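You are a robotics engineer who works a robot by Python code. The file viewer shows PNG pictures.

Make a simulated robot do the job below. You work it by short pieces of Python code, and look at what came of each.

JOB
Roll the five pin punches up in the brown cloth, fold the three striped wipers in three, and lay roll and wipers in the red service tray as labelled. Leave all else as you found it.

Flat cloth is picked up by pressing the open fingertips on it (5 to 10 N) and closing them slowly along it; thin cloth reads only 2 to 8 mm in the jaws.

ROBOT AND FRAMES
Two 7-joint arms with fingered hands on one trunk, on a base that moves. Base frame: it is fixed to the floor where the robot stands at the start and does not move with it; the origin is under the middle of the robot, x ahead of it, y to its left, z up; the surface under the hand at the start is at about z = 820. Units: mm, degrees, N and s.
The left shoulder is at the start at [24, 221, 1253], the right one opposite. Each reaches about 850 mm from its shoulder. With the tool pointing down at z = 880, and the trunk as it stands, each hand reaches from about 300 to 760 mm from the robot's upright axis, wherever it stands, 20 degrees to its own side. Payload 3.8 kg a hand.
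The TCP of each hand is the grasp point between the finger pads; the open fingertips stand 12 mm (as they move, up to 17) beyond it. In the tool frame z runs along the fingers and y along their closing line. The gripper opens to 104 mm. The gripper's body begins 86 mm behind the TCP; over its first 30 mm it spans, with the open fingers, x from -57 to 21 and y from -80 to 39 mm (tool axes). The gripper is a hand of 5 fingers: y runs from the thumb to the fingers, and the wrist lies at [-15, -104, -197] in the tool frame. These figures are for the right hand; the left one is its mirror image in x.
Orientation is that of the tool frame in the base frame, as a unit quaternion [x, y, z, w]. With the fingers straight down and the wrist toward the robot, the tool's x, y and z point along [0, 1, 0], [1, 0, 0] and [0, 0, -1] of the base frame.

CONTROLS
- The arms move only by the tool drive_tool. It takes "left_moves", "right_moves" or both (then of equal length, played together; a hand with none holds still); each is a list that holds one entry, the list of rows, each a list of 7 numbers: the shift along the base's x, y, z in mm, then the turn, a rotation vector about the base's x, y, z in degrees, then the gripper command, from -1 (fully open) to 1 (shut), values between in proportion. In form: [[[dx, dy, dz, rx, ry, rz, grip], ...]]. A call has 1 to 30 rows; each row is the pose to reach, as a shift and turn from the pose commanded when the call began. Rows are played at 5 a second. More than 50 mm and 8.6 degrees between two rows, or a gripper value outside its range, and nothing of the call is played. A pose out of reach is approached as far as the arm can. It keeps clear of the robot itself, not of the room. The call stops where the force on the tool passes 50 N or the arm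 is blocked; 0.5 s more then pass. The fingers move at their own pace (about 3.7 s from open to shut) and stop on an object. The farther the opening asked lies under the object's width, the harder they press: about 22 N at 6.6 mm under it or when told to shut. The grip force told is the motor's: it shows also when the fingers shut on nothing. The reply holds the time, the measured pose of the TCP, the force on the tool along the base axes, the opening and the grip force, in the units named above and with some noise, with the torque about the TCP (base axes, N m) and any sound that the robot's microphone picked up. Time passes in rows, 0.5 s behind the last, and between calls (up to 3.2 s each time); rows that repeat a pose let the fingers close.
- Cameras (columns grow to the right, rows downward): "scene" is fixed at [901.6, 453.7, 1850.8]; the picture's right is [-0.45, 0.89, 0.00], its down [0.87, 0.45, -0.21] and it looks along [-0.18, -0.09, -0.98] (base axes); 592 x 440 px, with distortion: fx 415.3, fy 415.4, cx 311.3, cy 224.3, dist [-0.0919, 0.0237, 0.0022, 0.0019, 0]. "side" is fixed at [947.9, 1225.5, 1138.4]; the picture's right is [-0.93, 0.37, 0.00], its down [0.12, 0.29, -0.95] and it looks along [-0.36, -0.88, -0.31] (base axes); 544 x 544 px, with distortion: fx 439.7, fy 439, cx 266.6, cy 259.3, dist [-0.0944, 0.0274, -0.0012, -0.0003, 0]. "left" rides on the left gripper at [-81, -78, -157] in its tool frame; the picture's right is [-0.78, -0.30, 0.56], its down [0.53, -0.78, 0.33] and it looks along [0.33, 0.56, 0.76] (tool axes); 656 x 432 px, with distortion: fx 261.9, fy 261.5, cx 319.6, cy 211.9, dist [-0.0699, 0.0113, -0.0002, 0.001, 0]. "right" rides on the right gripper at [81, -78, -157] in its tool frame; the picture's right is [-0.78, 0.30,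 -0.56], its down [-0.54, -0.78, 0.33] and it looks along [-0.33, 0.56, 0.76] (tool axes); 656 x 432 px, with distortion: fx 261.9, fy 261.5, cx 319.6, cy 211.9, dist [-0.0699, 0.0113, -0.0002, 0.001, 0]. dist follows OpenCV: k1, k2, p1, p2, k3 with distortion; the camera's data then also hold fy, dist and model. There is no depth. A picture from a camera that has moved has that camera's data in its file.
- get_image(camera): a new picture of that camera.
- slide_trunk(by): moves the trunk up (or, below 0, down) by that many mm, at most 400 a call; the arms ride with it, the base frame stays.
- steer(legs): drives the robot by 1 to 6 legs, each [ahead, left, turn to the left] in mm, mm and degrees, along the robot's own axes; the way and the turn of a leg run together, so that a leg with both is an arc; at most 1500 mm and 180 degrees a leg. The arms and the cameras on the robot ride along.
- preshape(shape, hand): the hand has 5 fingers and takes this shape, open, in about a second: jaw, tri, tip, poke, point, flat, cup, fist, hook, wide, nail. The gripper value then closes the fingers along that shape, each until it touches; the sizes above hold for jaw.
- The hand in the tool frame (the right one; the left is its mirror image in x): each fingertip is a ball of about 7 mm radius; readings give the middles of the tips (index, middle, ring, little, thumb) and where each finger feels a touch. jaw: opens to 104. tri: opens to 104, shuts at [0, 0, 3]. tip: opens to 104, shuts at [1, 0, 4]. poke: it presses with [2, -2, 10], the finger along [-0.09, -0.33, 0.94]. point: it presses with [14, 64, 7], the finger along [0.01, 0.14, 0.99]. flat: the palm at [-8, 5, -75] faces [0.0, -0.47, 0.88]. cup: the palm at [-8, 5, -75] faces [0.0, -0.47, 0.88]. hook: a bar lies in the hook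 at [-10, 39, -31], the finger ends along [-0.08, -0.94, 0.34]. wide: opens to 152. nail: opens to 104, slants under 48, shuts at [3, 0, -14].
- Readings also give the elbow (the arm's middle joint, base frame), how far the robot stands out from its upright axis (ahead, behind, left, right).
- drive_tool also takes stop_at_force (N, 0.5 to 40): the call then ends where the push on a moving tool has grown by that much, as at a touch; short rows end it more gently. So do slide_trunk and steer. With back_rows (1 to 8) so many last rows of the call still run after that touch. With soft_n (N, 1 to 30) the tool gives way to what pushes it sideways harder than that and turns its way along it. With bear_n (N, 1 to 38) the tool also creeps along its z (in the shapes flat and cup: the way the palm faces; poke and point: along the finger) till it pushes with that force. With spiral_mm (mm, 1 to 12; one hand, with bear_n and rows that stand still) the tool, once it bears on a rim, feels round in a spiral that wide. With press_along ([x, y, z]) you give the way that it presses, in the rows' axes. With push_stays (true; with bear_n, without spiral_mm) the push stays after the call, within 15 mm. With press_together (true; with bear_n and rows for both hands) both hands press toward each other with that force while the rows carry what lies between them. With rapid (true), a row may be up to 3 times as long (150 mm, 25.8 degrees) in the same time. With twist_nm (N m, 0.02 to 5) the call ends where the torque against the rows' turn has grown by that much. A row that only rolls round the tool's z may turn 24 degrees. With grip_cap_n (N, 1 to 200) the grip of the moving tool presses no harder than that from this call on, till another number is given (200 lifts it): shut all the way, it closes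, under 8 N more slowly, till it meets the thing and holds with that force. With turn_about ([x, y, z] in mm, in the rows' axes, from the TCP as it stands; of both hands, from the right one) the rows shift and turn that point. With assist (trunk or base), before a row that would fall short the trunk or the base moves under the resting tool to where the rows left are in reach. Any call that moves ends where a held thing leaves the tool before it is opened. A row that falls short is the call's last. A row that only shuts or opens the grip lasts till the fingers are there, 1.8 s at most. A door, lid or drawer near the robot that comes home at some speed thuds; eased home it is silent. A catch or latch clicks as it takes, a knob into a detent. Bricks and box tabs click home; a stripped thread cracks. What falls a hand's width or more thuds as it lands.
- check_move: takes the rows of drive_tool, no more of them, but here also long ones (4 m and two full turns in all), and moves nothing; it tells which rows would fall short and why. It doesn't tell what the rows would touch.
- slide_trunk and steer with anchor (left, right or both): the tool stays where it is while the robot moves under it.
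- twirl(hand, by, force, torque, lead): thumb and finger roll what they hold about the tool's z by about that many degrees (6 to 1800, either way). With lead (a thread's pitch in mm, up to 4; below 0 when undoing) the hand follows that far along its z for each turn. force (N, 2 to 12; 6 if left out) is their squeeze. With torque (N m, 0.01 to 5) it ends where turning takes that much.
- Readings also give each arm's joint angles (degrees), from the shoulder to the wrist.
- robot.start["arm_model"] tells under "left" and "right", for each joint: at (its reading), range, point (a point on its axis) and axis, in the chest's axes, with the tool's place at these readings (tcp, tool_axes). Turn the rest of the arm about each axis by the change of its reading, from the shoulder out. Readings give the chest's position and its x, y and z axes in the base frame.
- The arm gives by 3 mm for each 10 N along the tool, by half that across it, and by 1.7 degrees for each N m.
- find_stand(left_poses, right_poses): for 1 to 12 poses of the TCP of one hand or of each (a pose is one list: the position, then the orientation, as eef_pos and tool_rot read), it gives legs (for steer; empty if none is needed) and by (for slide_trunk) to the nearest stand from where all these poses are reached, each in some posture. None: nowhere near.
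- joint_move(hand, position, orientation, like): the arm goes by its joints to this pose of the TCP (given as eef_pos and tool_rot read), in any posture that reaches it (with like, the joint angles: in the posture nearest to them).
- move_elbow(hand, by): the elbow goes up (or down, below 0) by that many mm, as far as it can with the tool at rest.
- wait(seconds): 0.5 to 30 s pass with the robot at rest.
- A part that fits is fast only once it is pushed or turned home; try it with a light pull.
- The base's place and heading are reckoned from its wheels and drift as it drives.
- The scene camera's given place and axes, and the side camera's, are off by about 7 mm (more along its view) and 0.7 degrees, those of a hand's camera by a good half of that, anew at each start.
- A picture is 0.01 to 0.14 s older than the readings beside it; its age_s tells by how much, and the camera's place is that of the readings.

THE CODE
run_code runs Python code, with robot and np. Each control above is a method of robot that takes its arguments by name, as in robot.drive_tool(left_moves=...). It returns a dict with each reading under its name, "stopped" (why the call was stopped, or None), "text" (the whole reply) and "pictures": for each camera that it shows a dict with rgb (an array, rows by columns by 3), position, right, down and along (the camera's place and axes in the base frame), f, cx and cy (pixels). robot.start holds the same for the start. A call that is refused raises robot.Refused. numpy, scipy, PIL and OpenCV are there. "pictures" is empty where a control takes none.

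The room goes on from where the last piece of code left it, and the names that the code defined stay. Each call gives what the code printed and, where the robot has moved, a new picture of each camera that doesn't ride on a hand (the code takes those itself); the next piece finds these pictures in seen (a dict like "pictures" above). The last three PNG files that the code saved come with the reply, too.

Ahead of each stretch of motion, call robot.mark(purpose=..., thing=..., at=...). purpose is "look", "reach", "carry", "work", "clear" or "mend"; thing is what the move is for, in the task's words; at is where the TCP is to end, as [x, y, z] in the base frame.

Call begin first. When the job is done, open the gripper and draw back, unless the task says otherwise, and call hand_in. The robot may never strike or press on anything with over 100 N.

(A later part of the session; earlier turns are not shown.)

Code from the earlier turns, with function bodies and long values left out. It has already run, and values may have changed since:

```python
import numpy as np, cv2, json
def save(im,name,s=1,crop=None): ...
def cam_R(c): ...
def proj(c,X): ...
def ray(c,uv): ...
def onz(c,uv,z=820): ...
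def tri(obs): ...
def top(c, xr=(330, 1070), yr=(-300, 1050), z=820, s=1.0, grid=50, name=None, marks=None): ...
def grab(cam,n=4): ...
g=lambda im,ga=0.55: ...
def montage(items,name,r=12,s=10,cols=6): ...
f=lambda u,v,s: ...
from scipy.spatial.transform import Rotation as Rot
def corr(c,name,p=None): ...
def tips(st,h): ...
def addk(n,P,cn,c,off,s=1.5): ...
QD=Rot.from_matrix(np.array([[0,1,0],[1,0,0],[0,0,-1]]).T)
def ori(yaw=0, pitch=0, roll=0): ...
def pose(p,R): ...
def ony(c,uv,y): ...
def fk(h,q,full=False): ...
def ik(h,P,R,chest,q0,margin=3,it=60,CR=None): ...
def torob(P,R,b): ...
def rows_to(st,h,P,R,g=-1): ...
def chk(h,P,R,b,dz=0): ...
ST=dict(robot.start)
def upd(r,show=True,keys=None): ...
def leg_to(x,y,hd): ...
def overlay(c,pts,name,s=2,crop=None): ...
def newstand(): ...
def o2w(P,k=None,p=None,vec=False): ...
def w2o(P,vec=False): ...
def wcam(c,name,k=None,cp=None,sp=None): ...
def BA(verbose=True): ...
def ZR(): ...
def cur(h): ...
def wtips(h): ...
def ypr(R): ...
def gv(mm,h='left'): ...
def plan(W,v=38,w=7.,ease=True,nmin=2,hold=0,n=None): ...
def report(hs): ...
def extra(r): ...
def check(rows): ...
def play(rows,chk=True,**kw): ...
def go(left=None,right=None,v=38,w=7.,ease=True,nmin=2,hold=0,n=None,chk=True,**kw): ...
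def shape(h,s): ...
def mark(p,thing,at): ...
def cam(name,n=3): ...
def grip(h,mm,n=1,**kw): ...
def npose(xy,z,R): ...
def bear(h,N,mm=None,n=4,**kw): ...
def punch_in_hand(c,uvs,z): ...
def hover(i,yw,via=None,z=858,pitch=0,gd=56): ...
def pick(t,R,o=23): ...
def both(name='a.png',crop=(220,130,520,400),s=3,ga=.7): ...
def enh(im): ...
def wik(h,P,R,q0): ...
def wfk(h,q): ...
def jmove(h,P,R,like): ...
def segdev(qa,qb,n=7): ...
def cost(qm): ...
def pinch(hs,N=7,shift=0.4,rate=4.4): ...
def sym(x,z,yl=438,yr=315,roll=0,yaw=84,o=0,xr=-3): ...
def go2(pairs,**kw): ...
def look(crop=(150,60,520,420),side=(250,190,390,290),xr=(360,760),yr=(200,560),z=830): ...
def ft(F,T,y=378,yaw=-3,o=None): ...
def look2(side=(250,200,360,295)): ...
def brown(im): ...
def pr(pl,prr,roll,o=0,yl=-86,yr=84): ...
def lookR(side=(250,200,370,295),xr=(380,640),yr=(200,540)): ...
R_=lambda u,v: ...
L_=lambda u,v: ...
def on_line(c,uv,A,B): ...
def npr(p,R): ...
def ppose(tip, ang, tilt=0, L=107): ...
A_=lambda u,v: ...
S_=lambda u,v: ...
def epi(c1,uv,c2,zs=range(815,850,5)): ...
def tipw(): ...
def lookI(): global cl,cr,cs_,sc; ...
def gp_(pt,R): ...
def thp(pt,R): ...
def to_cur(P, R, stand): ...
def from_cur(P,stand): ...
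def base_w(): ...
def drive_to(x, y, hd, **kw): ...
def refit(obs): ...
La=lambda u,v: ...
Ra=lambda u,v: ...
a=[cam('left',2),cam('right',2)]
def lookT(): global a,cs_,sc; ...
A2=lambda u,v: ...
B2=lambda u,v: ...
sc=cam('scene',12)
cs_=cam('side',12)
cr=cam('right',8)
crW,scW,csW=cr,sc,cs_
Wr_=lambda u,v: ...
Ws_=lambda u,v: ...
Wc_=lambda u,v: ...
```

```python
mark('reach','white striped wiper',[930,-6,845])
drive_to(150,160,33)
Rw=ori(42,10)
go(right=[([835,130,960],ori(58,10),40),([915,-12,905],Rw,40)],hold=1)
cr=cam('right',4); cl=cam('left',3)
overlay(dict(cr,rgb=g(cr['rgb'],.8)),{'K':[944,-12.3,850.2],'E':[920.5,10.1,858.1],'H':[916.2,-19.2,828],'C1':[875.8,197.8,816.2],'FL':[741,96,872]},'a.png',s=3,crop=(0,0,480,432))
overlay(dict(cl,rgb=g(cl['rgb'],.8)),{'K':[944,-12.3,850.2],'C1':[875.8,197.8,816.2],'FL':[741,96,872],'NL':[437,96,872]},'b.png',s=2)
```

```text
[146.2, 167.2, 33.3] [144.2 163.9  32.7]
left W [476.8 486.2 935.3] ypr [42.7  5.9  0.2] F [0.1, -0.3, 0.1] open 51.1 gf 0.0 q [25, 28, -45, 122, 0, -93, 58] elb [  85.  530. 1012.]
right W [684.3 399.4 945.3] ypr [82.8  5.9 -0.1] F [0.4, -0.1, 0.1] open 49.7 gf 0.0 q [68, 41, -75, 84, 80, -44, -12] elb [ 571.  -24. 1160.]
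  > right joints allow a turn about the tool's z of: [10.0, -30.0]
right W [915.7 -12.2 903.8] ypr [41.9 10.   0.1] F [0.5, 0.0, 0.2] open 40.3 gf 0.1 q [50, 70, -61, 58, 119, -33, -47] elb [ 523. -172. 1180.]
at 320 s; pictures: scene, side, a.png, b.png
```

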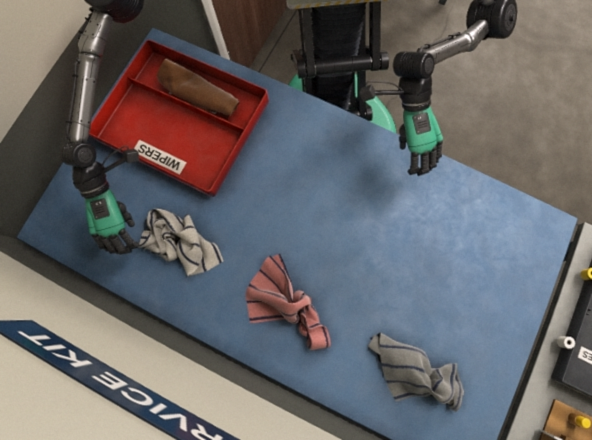

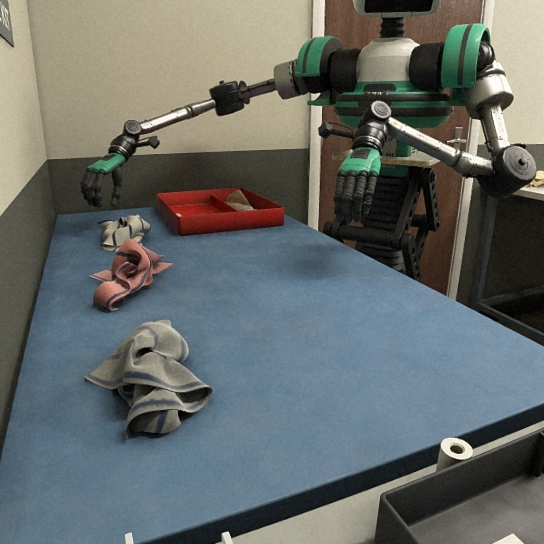

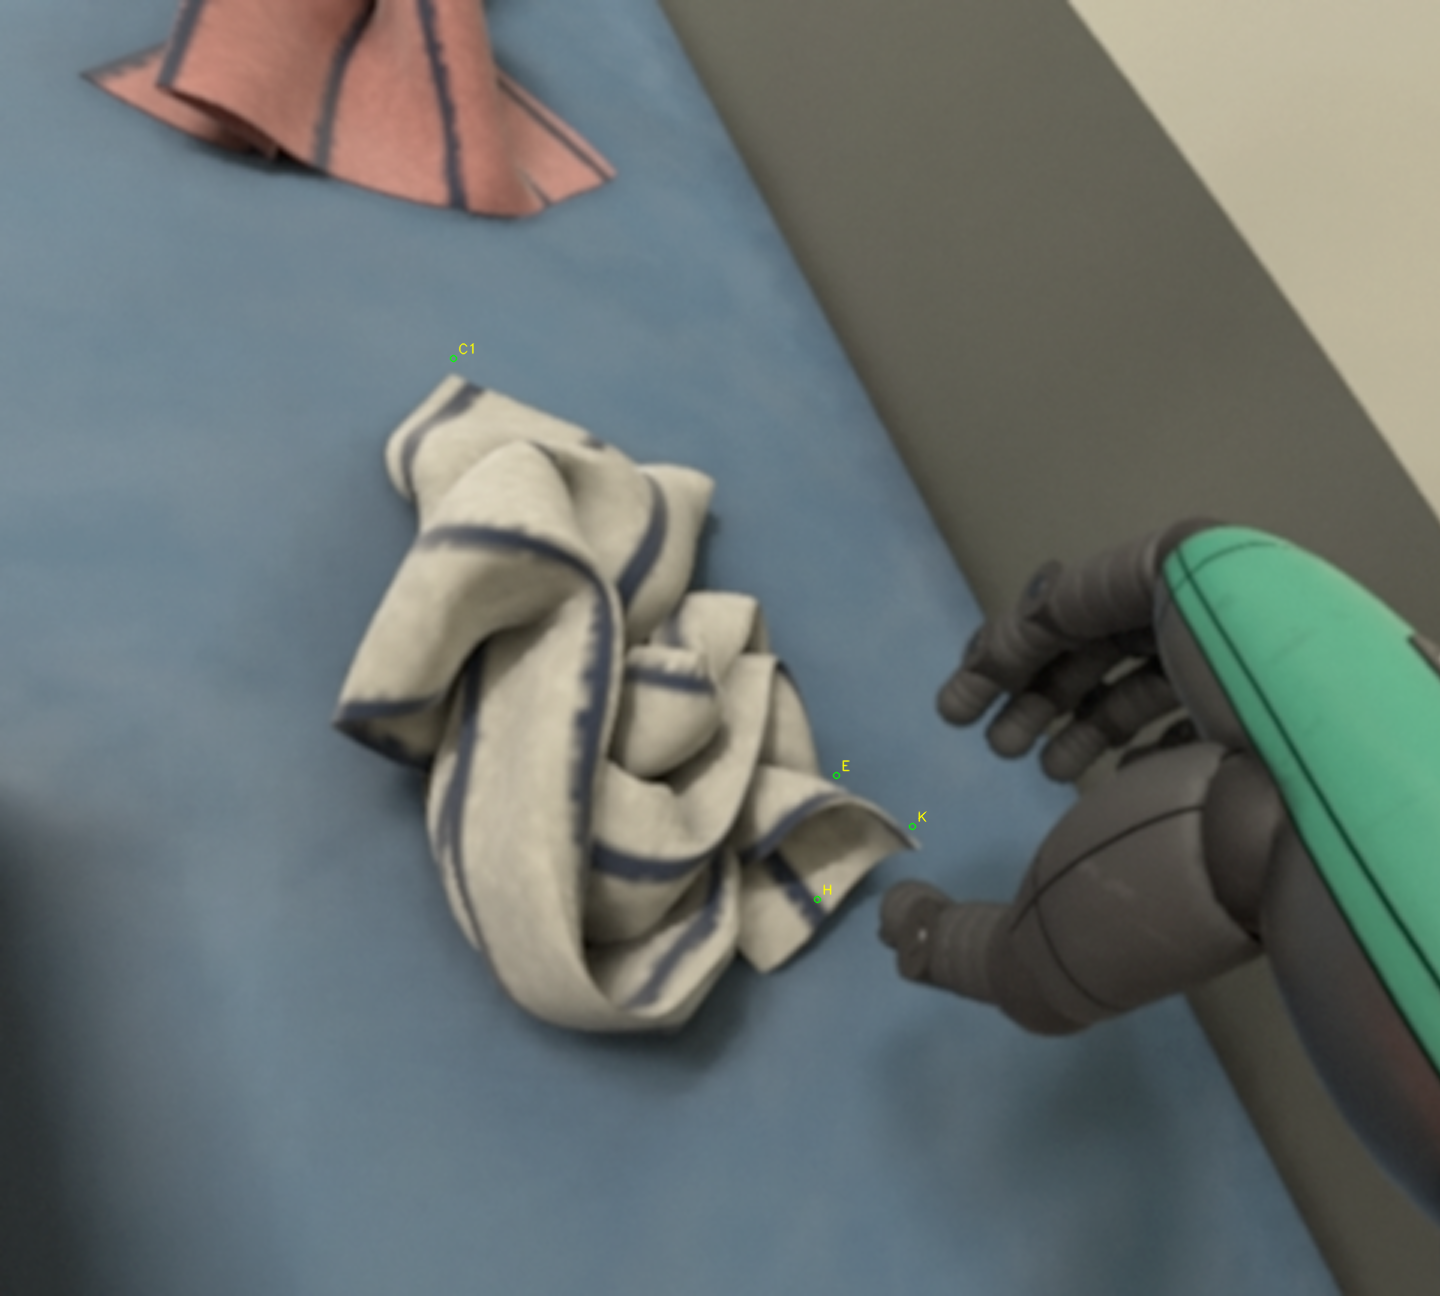

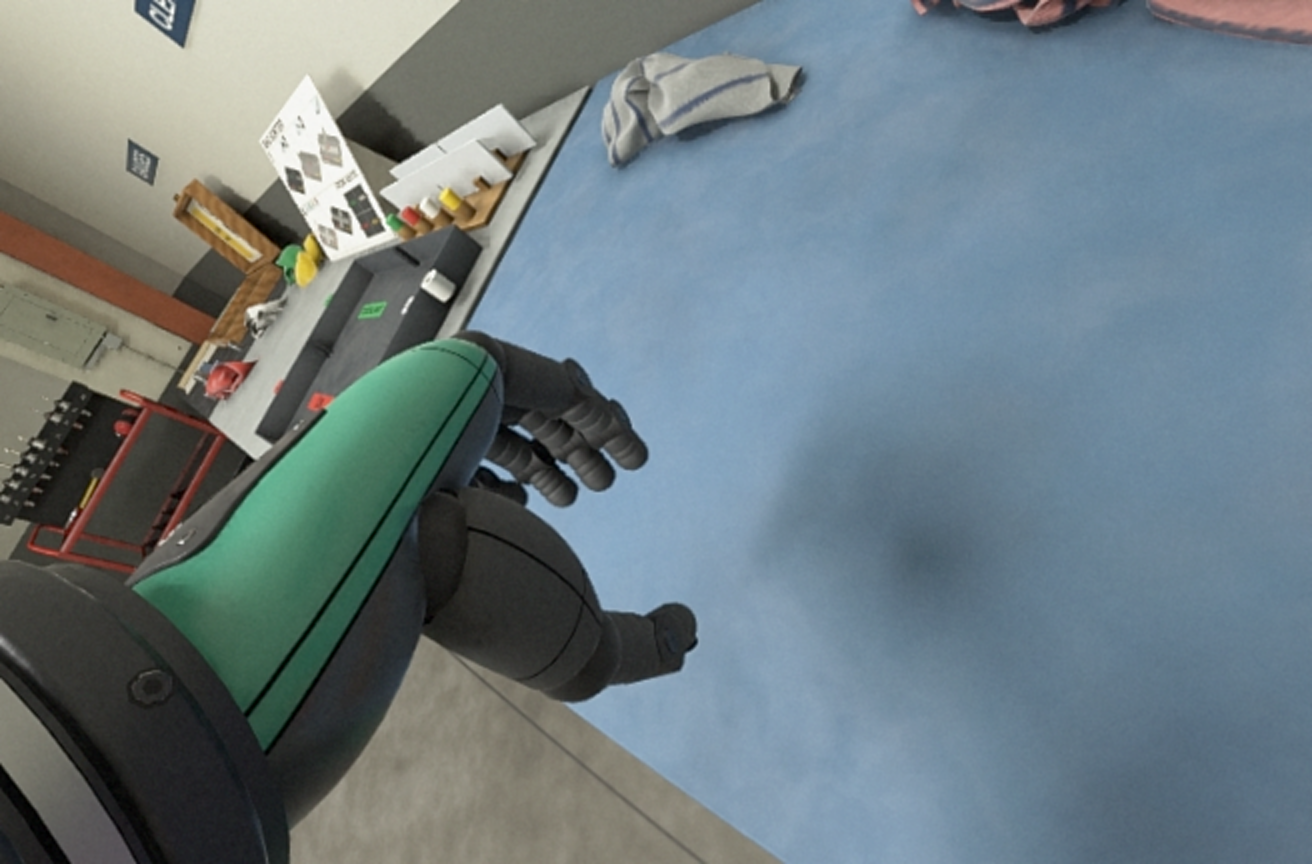

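```python
Ra=lambda u,v:(u/3-.33,v/3-.33)
pk_far=onz(sc,proj(sc,[977,328,830]),818); pk_near=onz(sc,proj(sc,[797,315,830]),818); print(pk_far,pk_near)
refit([(cr,Ra(455,372),[875.8,197.8,817]),(cr,Ra(921,849),[944,-12.3,850.2]),(cr,Ra(828,918),[916.2,-19.2,828]),(cr,Ra(617,174),pk_far),(cr,Ra(80,75),pk_near)])
cr=cam('right',6); report(['right'])
print('K',tri([(cr,Ra(921,849)),(scW,Wc_(62,583)),(csW,Ws_(112,292))]))
print('H',tri([(cr,Ra(828,918)),(scW,Wc_(152,472)),(crW,Wr_(1098,958))]))
print('hem low',tri([(cr,Ra(765,972)),(scW,Wc_(190,392)),(crW,Wr_(1040,1040))]))
print('E end',tri([(cr,Ra(752,856)),(scW,Wc_(262,432)),(crW,Wr_(985,830))]))
print('E',tri([(cr,Ra(838,795)),(scW,Wc_(195,550)),(crW,Wr_(1085,715))]))
save(g(cr['rgb'],.8),'a.png',10,crop=(225,235,335,335))
```

```text
[978.  326.5 818. ] [795.8 313.4 818. ]
corr [ 1.4 12.5 -0.4] res [ 0.2  0.9 -0.4  0.   1.   1.2 -0.8 -1.5 -0.  -0.6 -1.1]
right W [916.   -4.4 903.8] ypr [41.6 10.   0.1] F [0.5, 0.0, 0.2] open 40.3 gf 0.1 q [50, 70, -61, 58, 119, -33, -47] elb [ 523. -172. 1180.]
K (array([944.3, -13.2, 850.5]), [array([1.1, 0.5]), array([0.4, 0.2]), array([ 0.2, -0. ])])
H (array([916.5, -18.7, 828.3]), [array([-0.1,  1. ]), array([0.3, 0.2]), array([ 0.2, -0.2])])
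hem low (array([897.2, -24.1, 818.6]), [array([1.2, 0.3]), array([ 0.6, -0.1]), array([0.2, 0.1])])
E end (array([897.1,   5.7, 839.5]), [array([1.7, 1.8]), array([1.4, 0.1]), array([ 0.7, -0.2])])
E (array([924.1,  11.2, 853.6]), [array([2.8, 0.8]), array([ 1.2, -0.2]), array([0.1, 0.1])])
at 320 s; pictures: a.png
```

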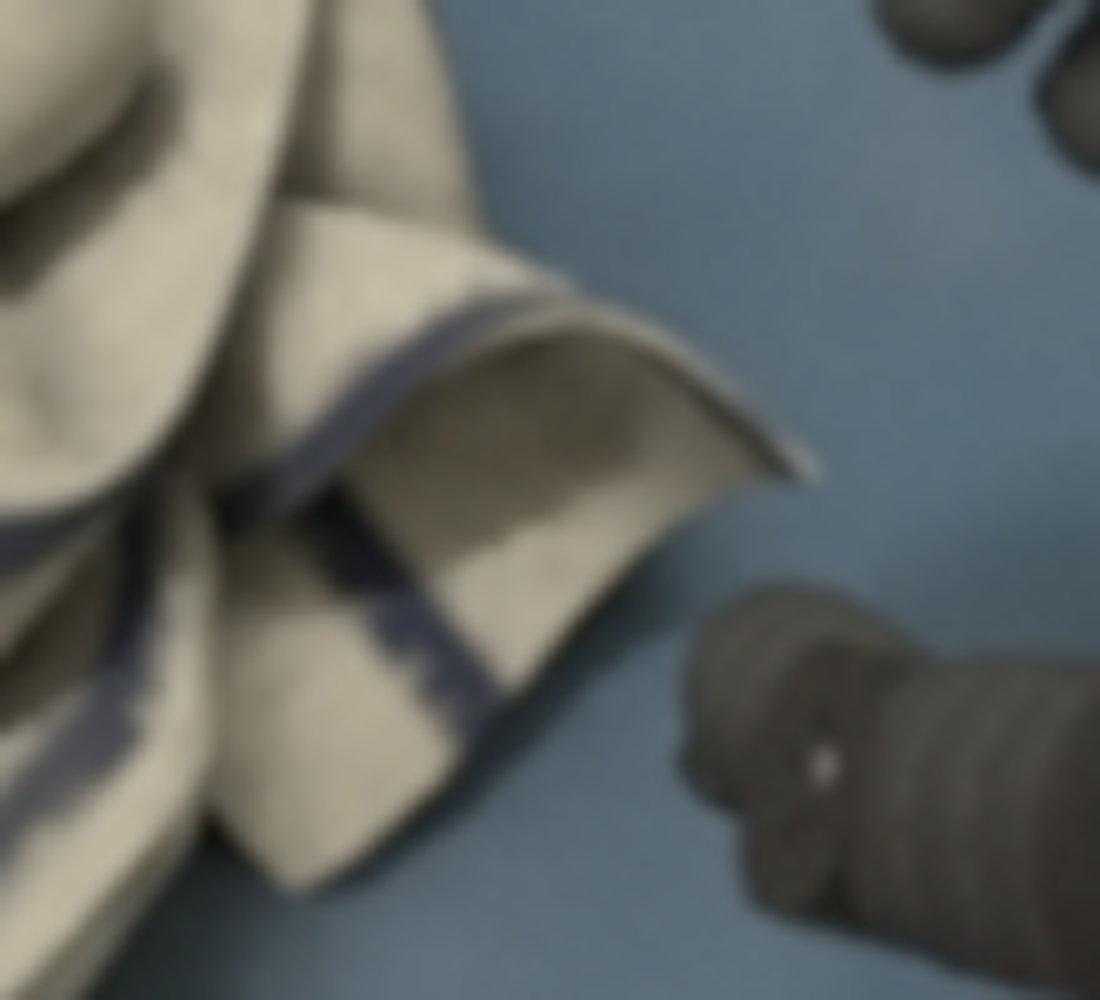

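```python
Rw=ori(42,7); G=np.array([925,0,845.])
mark('reach','white striped wiper',G)
go(right=[(G+[0,0,28],Rw,36),(G,Rw,36)],v=14,hold=1)
cr=cam('right',2); save(g(cr['rgb'],.8),'b.png',5,crop=(200,170,420,380))
grip('right',0,n=3,grip_cap_n=14)
print(ST['right_fingertips'])
cr=cam('right',3); save(g(cr['rgb'],.8),'a.png',5,crop=(200,170,420,380))
cs_=cam('side',6); save(g(cs_['rgb'],.7),'c.png',12,crop=(70,180,160,260))
```

```text
> right joints allow a turn about the tool's z of: [10.0, -10.0]
right W [925.2   0.6 845.9] ypr [41.8  7.   0.2] F [0.5, -0.1, 0.3] open 36.7 gf 0.1 q [50, 58, -59, 40, 119, -37, -56] elb [ 539. -124. 1146.]
  > left_mean force: [0.15, -0.21, 0.25]
  > right_mean force: [0.41, -0.14, 0.34]
  > right joints allow a turn about the tool's z of: [10.0, -10.0]
right W [924.6   0.4 845.7] ypr [41.8  7.1  0.1] F [0.3, -0.3, 0.4] open 0.0 gf 14.0 q [50, 58, -59, 41, 119, -36, -55] elb [ 538. -125. 1146.]
[[9.0, 3.0, 4.3], [-11.6, 1.0, 4.7], [-26.8, -1.9, 0.0], [-42.6, 0.8, -12.0], [0.1, -5.7, 3.9]]
at 324 s; pictures: scene, side, b.png, a.png, c.png
```

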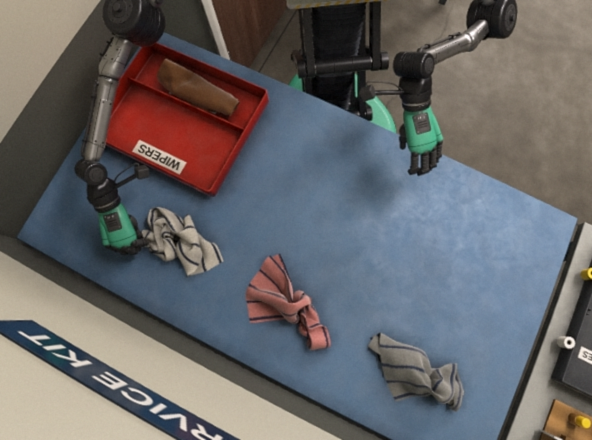

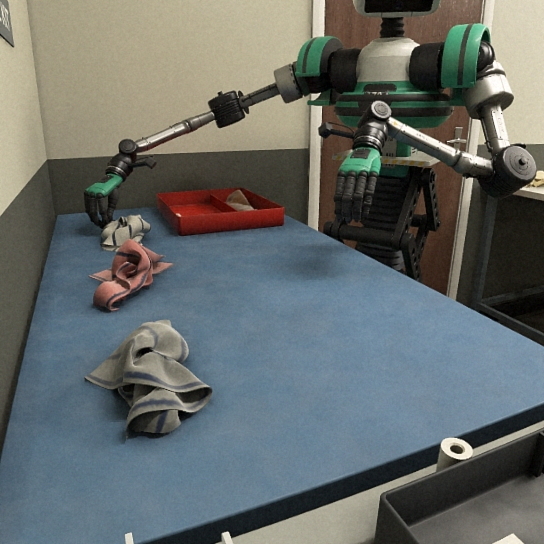

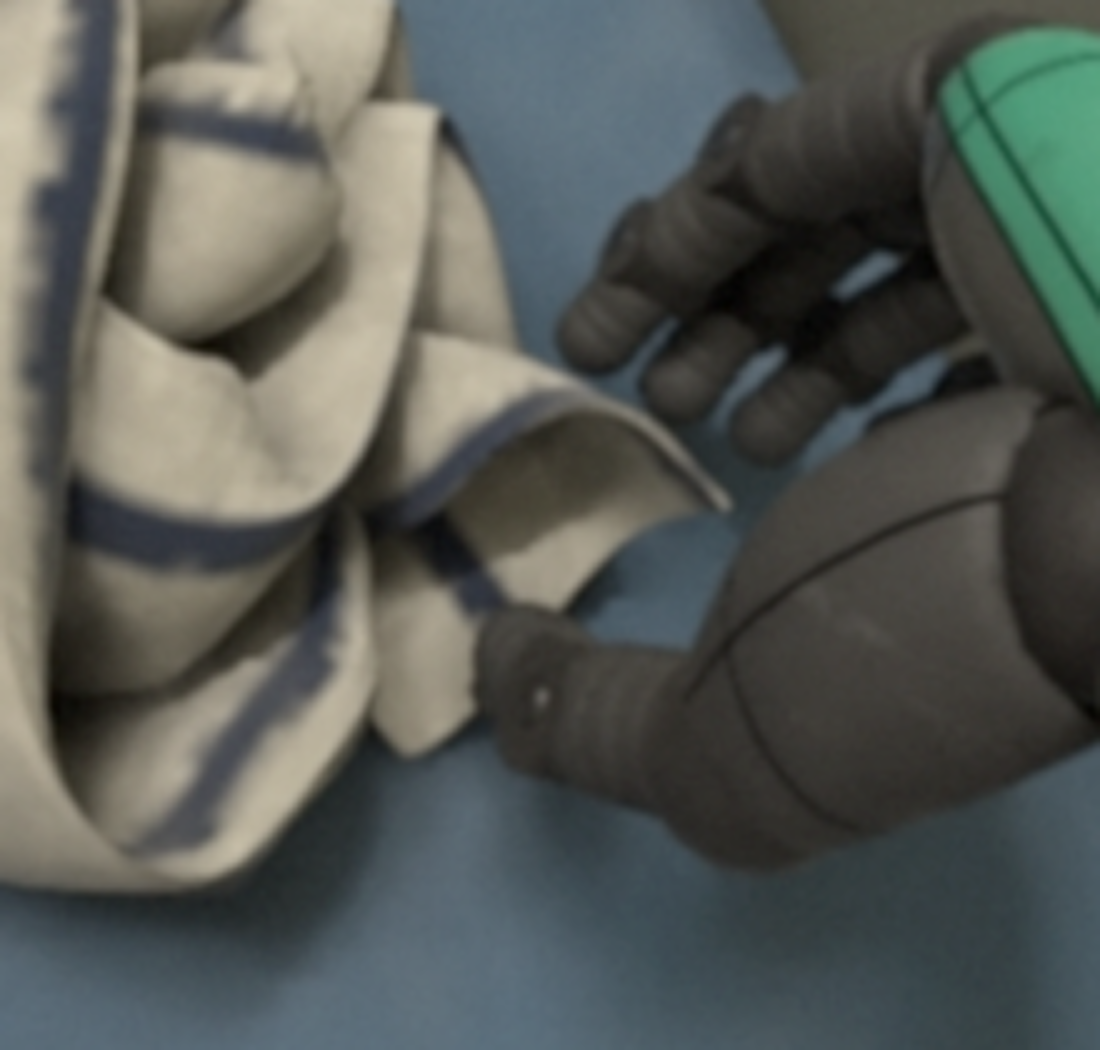

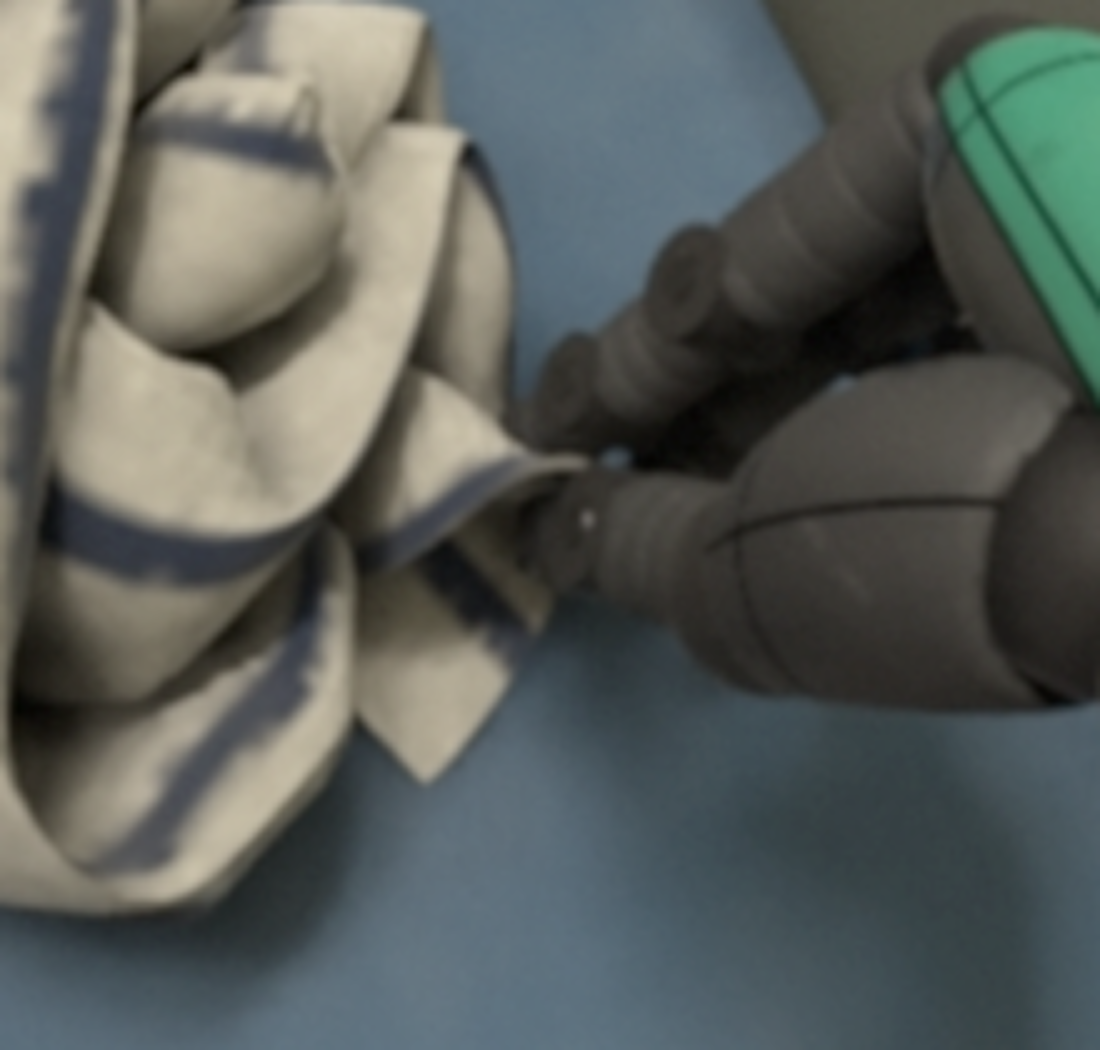

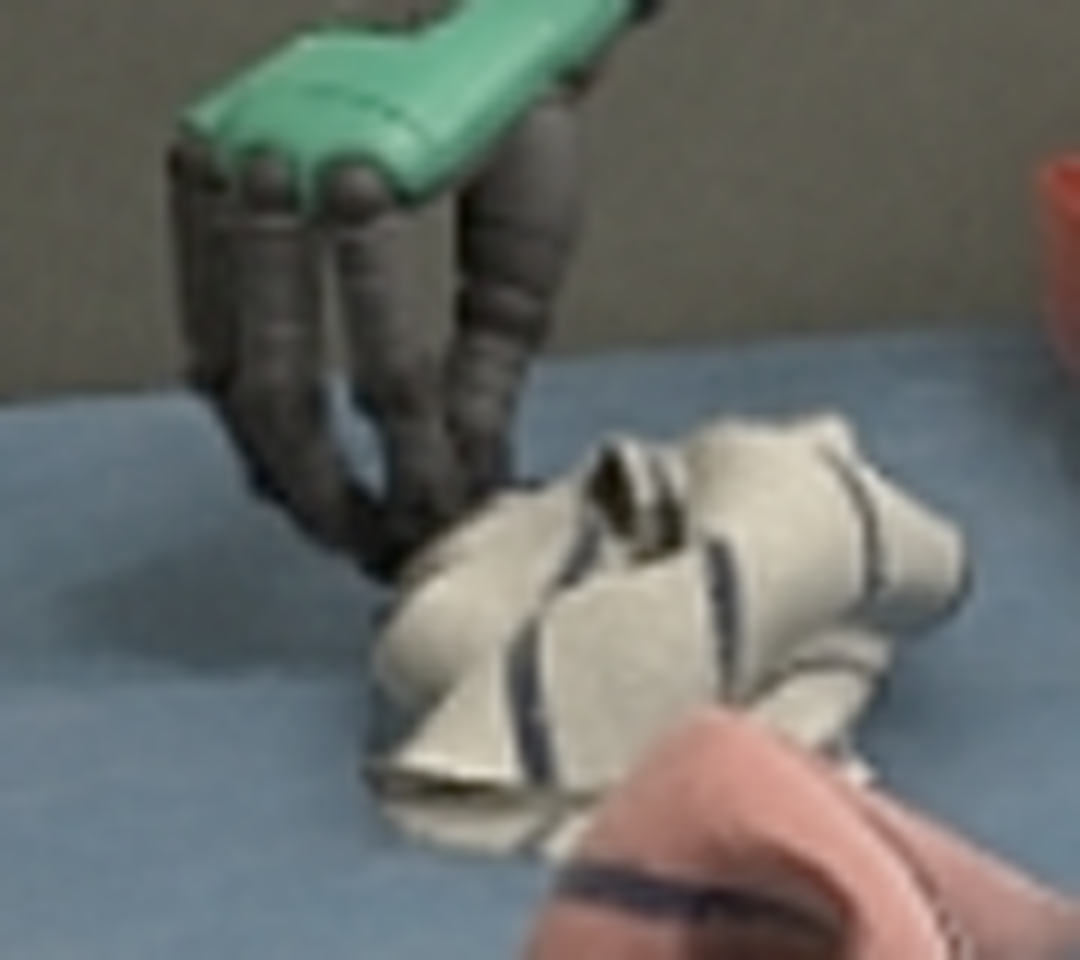

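```python
mark('carry','white striped wiper',[640,330,1240])
W={'right':[([905,20,930],ori(42,12),0),([830,110,1100],ori(40,22),0),([730,240,1210],ori(38,32),0),([650,320,1245],ori(36,36),0)],
   'left':[([478,510,945],ori(30,10),52),([480,540,965],ori(5,18),56),([482,565,985],ori(-15,25),60),([485,580,1000],ori(-28,30),60)]}
go(**W,v=28,hold=3)
def lookH(side=(60,60,360,330),s=4):
    global a,sc,cs_
    a=[cam('left',2),cam('right',2)]; sc=cam('scene',3); cs_=cam('side',4)
    save(np.hstack([g(a[0]['rgb'],.75),g(a[1]['rgb'],.75)]),'a.png',1.45)
    save(g(cs_['rgb'],.7),'c.png',s,crop=side)
lookH()
```

```text
> left_mean force: [-0.05, 0.1, 0.76]
  > right_mean force: [0.34, -0.05, -0.14]
  > left joints allow a turn about the tool's z of: [150.0, -20.0]
  > right joints allow a turn about the tool's z of: [100.0, -230.0]
left W [ 484.8  580.  1000.1] ypr [-27.9  30.1  -0.1] F [-0.1, 0.2, 0.7] open 58.7 gf 0.0 q [29, 61, -35, 104, 113, -40, -56] elb [  -8.  621. 1122.]
right W [ 650.5  320.1 1245.3] ypr [36.2 35.8 -0.1] F [0.4, 0.0, -0.1] open 0.0 gf 13.9 q [77, 59, -54, 135, 33, -79, 64] elb [ 564. -112. 1222.]
at 334 s; pictures: scene, side, a.png, c.png
```

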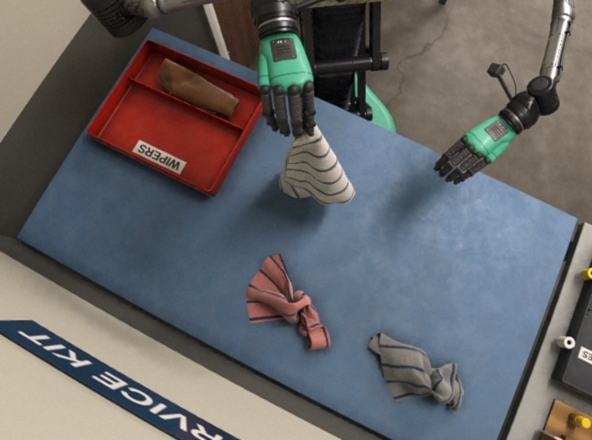

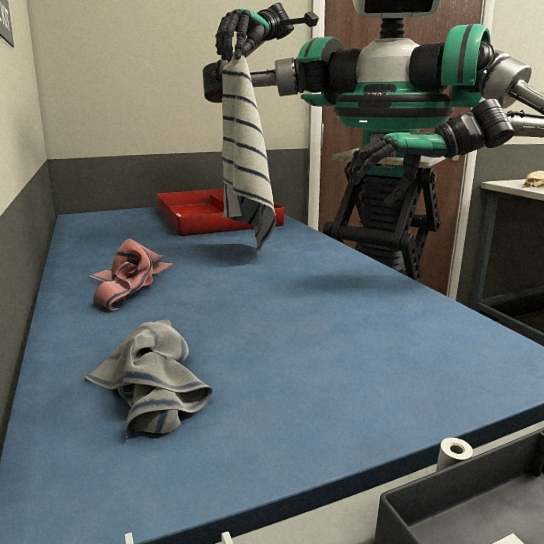

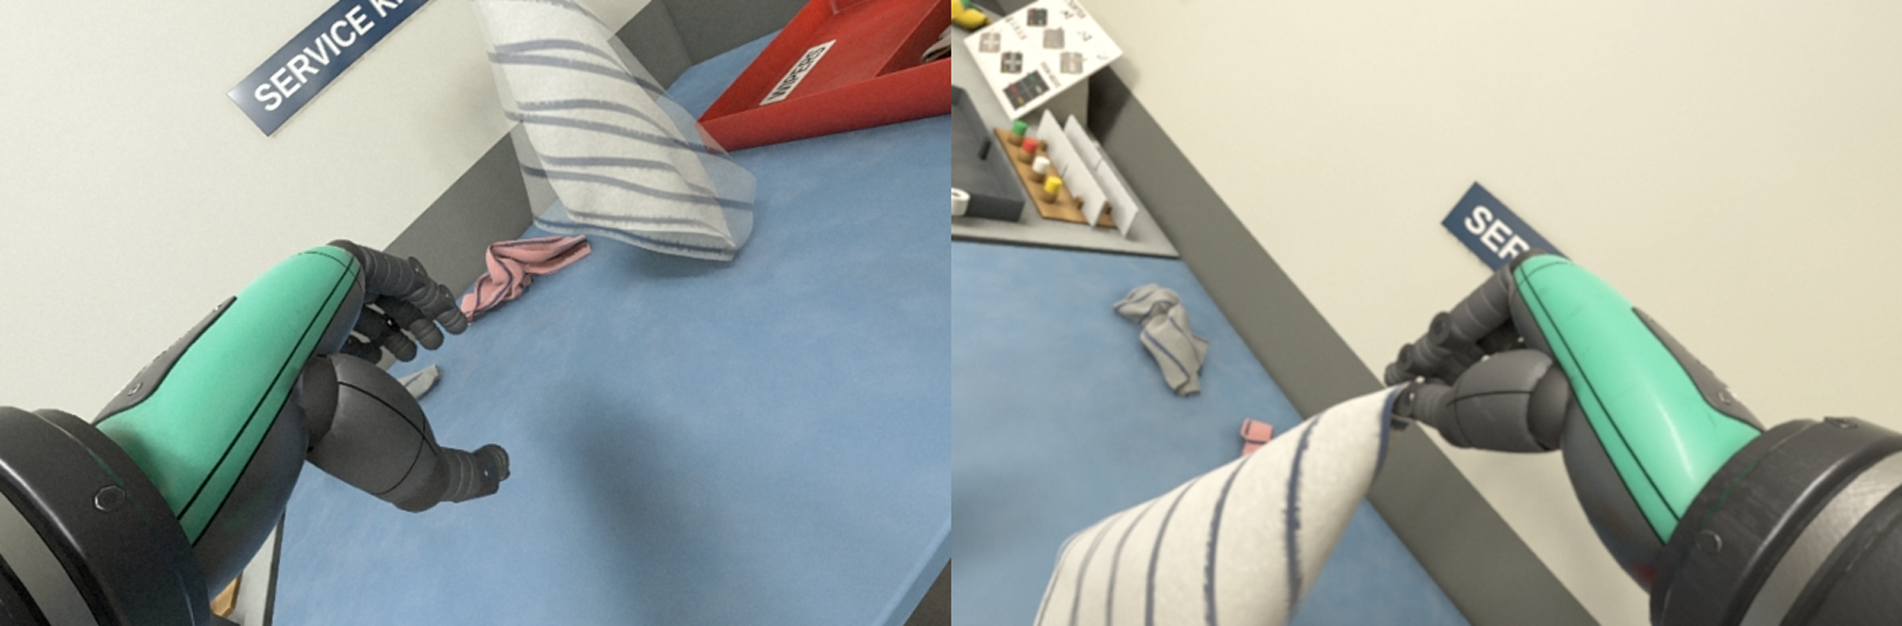

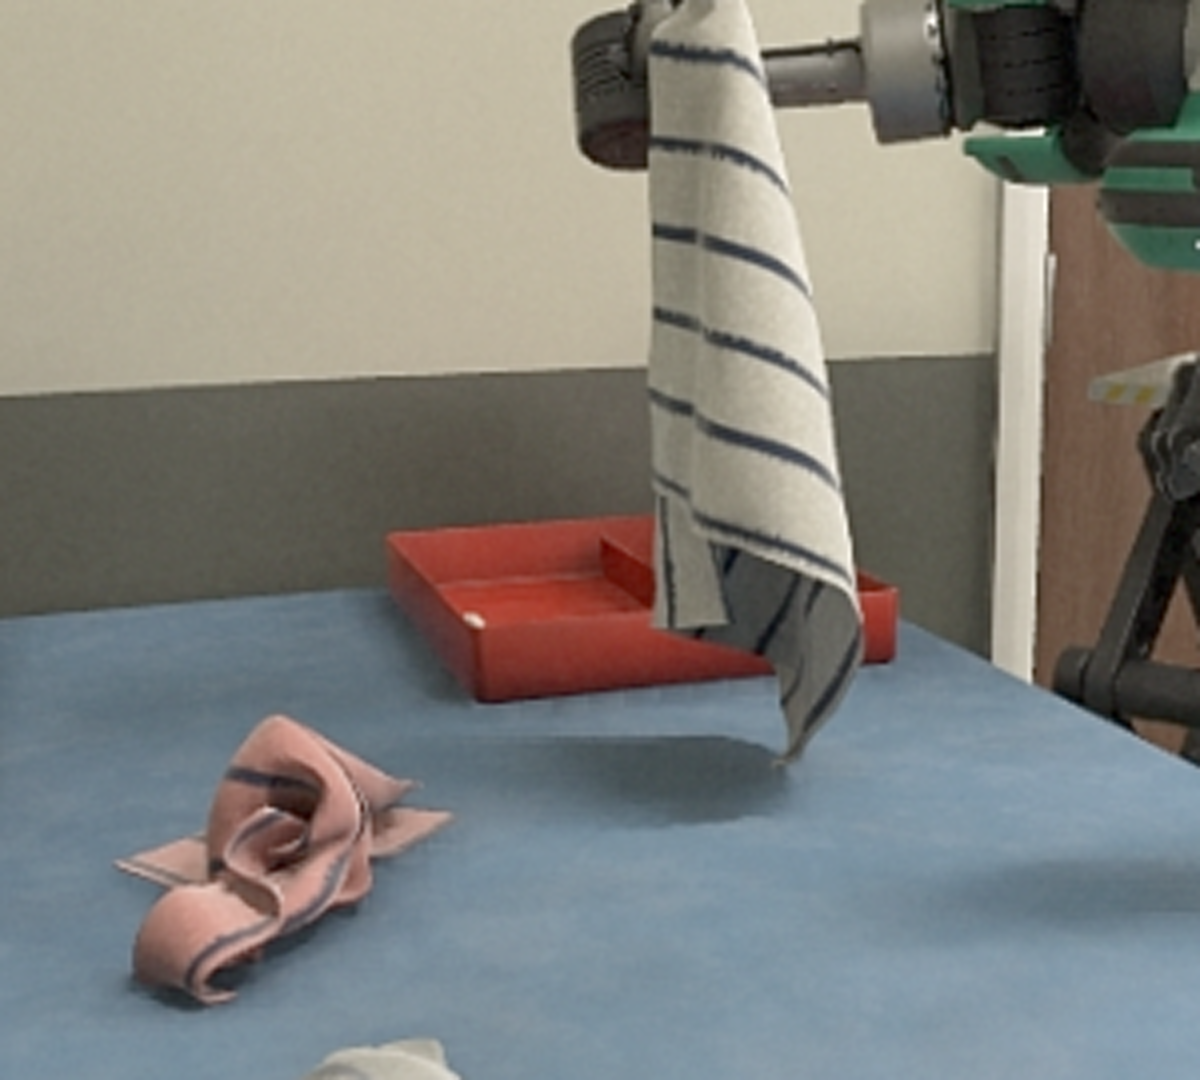

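```python
def snap():
    global cl,cr,sc,cs_
    cl=cam('left',1); cr=cam('right',1); sc=cam('scene',1); cs_=cam('side',1)
snap(); c1=cl['rgb'].astype(float); snap(); print(np.abs(cl['rgb']-c1)[0:180,320:530].mean())
save(g(cl['rgb'],.8),'a.png',5,crop=(300,0,560,220))
save(g(cs_['rgb'],.7),'c.png',6,crop=(190,30,310,270))
save(g(sc['rgb'],.7),'b.png',8,crop=(250,90,380,220))
```

```text
6.626957671957672
at 334 s; pictures: a.png, c.png, b.png
```

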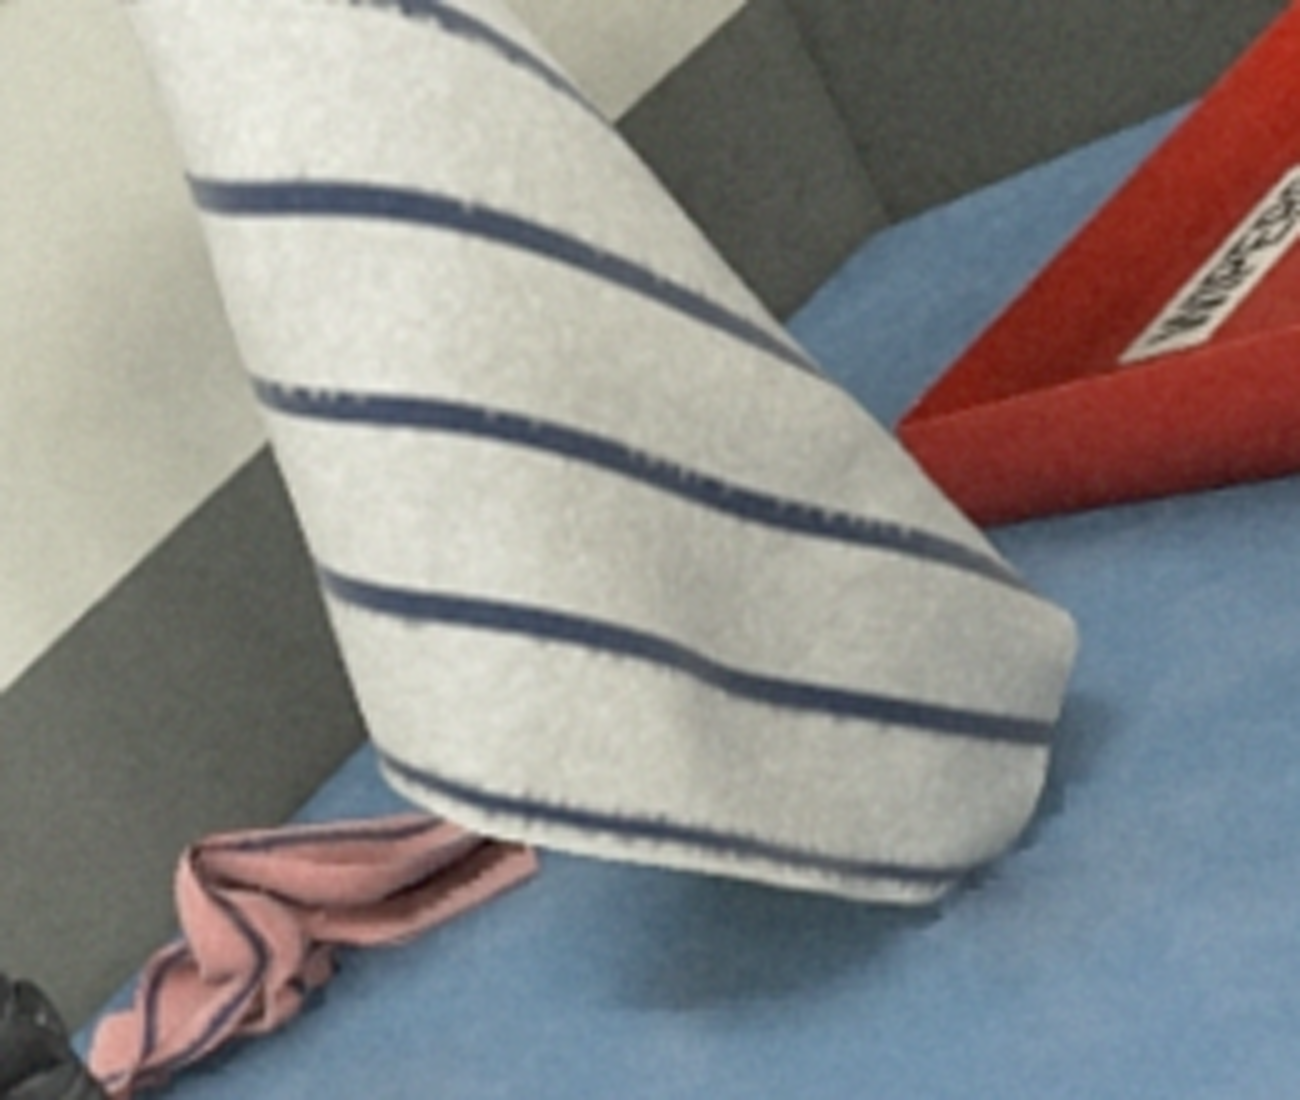

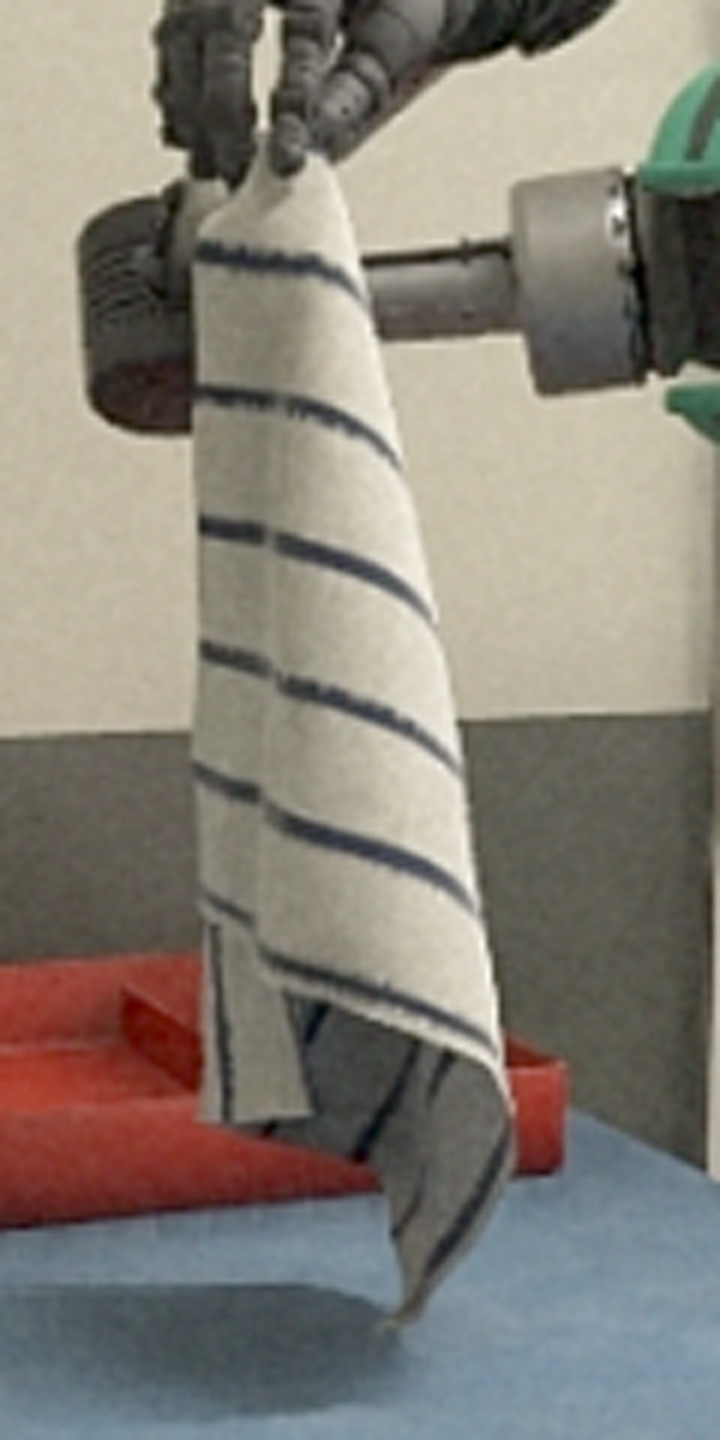

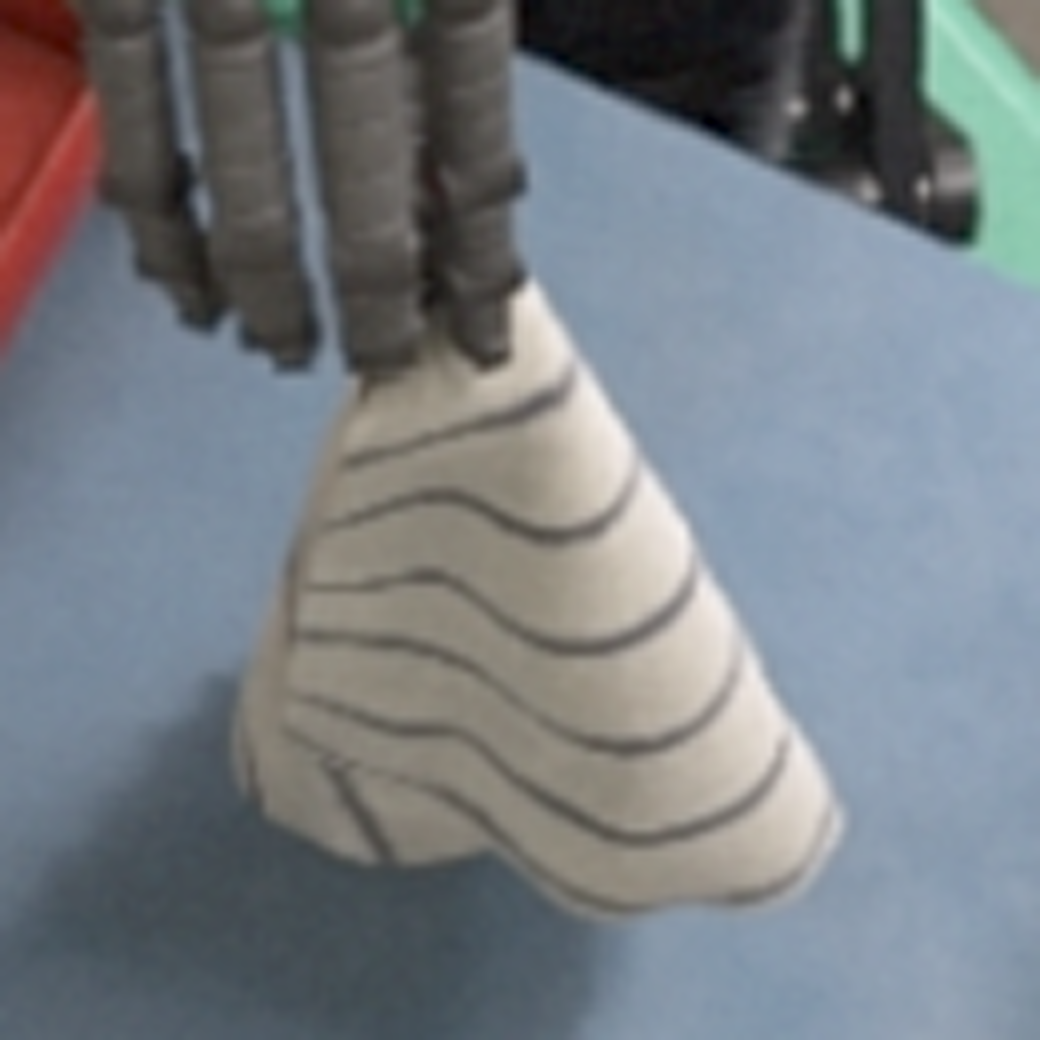

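```python
Hs=lambda u,v:(190+u/6-.42,30+v/6-.42); Hc=lambda u,v:(250+u/8-.44,90+v/8-.44); Hl=lambda u,v:(300+u/5-.4,v/5-.4)
P,R=cur('right'); print(wtips('right')[[0,1,4]])
print('Cs',tri([(cs_,Hs(203,1120)),(sc,Hc(262,812))]))
print('Cs s2',tri([(cs_,Hs(310,1112)),(sc,Hc(388,862))]))
print('Ch',tri([(cs_,Hs(204,912)),(sc,Hc(283,740))]))
for vs,(uc,vc) in zip((252,393,523,650,770,893),((343,466),(325,528),(302,590),(295,636),(290,698),(286,732))):
    print(tri([(cs_,Hs(199,vs)),(sc,Hc(uc,vc))])[0])
print('low',tri([(cs_,Hs(390,1335)),(cl,Hl(940,902))]))
for i in range(3):
    c_=cam('side',1); im=c_['rgb'].astype(float); row=im[216,200:300].sum(1); print(np.round(row[18:30]).tolist())
```

```text
[[ 649.1  330.2 1243.6]
 [ 660.2  312.8 1242.1]
 [ 648.5  318.7 1238.8]]
Cs (array([667.8, 264.3, 900.9]), [array([-0.6,  0.1]), array([ 0.4, -0.5])])
Cs s2 (array([653.5, 309.4, 909.5]), [array([-6.7,  1.4]), array([ 4.3, -4.9])])
Ch (array([667.8, 276.5, 983.6]), [array([-0.3,  0.1]), array([ 0.2, -0.3])])
[ 672.2  307.8 1214.2]
[ 670.8  300.3 1168.4]
[ 670.8  292.8 1124.3]
[ 669.3  286.6 1080.2]
[ 670.8  283.9 1036.9]
[668.7 277.5 991.2]
low (array([606.4, 312. , 818.5]), [array([0.4, 0.7]), array([-0.5, -1.1])])
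[186.0, 198.0, 195.0, 198.0, 226.0, 262.0, 270.0, 291.0, 285.0, 110.0, 142.0, 268.0]
[197.0, 197.0, 189.0, 194.0, 226.0, 262.0, 265.0, 271.0, 265.0, 99.0, 145.0, 271.0]
[201.0, 195.0, 187.0, 192.0, 213.0, 259.0, 256.0, 274.0, 272.0, 101.0, 117.0, 245.0]
at 334 s; pictures: none, as the robot has not moved
```

```python
def hs(az,el=0,side='left',tw=0):
    # handshake pose: fingers point along azimuth az, elevation el; index side up
    s=-1 if side=='left' else 1
    return Rot.from_euler('z',az-s*90,degrees=True)*Rot.from_euler('x',s*(90+el),degrees=True)*QD*Rot.from_euler('z',tw,degrees=True)
print(hs(0).as_matrix().round(2))
for Pr_,yw,pt in [([700,400,1262],-35,20),([720,380,1262],-50,20),([720,330,1262],-70,15),([700,330,1262],-90,10),([620,330,1262],200,0),([620,330,1262],180,10)]:
    P0,R0=cur('right'); y0=ypr(R0)[0]
    wp=[((P0*(1-t)+np.array(Pr_)*t),ori(y0+(yw-y0)*t,36+(pt-36)*t),0) for t in(.33,.66,1)]
    print(Pr_,yw,pt,check(plan({'right':wp}))[:200])
for P_,az in [([620,370,930],20),([650,370,930],0),([660,360,930],-20),([640,400,930],35)]:
    print(P_,az,check(plan({'left':[(P_,hs(az,-15),60)]}))[:200])
```

```text
[[ 0.  0.  1.]
 [ 0.  1. -0.]
 [-1.  0.  0.]]
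[700, 400, 1262] -35 20 every row is in reach
[720, 380, 1262] -50 20 every row is in reach
[720, 330, 1262] -70 15 right hand would fall short: row 16, 17 (row 16: joint 3, 6 at its end (1 is at the shoulder); short by 3.0 mm and 4.0 degrees; the last pose is in reach with the trunk moved by 100.0 mm; with assist 
[700, 330, 1262] -90 10 right hand would fall short: row 17, 18, 19, 20 (row 17: joint 3, 6 at its end (1 is at the shoulder); short by 5.0 mm and 8.0 degrees; no clear posture reaches the last pose from here; it does with t
[620, 330, 1262] 200 0 right hand would fall short: row 23, 24, 25, 26 (row 23: joint 5, 6 at its end (1 is at the shoulder); short by 2.0 mm and 8.0 degrees; the last pose is in reach with the trunk moved by 100.0 mm; with
[620, 330, 1262] 180 10 right hand would fall short: row 22, 23 (row 22: joint 5, 6 at its end (1 is at the shoulder); short by 2.0 mm and 8.0 degrees; the last pose is in reach with the trunk moved by 100.0 mm; with assist 
[620, 370, 930] 20 every row is in reach
[650, 370, 930] 0 every row is in reach
[660, 360, 930] -20 every row is in reach
[640, 400, 930] 35 left hand would fall short: row 20 (row 20: the arm would meet the robot's body; short by 6.0 mm and 3.0 degrees; another posture of the arm reaches the last pose; with assist the robot looks for a pl
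at 334 s; pictures: scene, side
```

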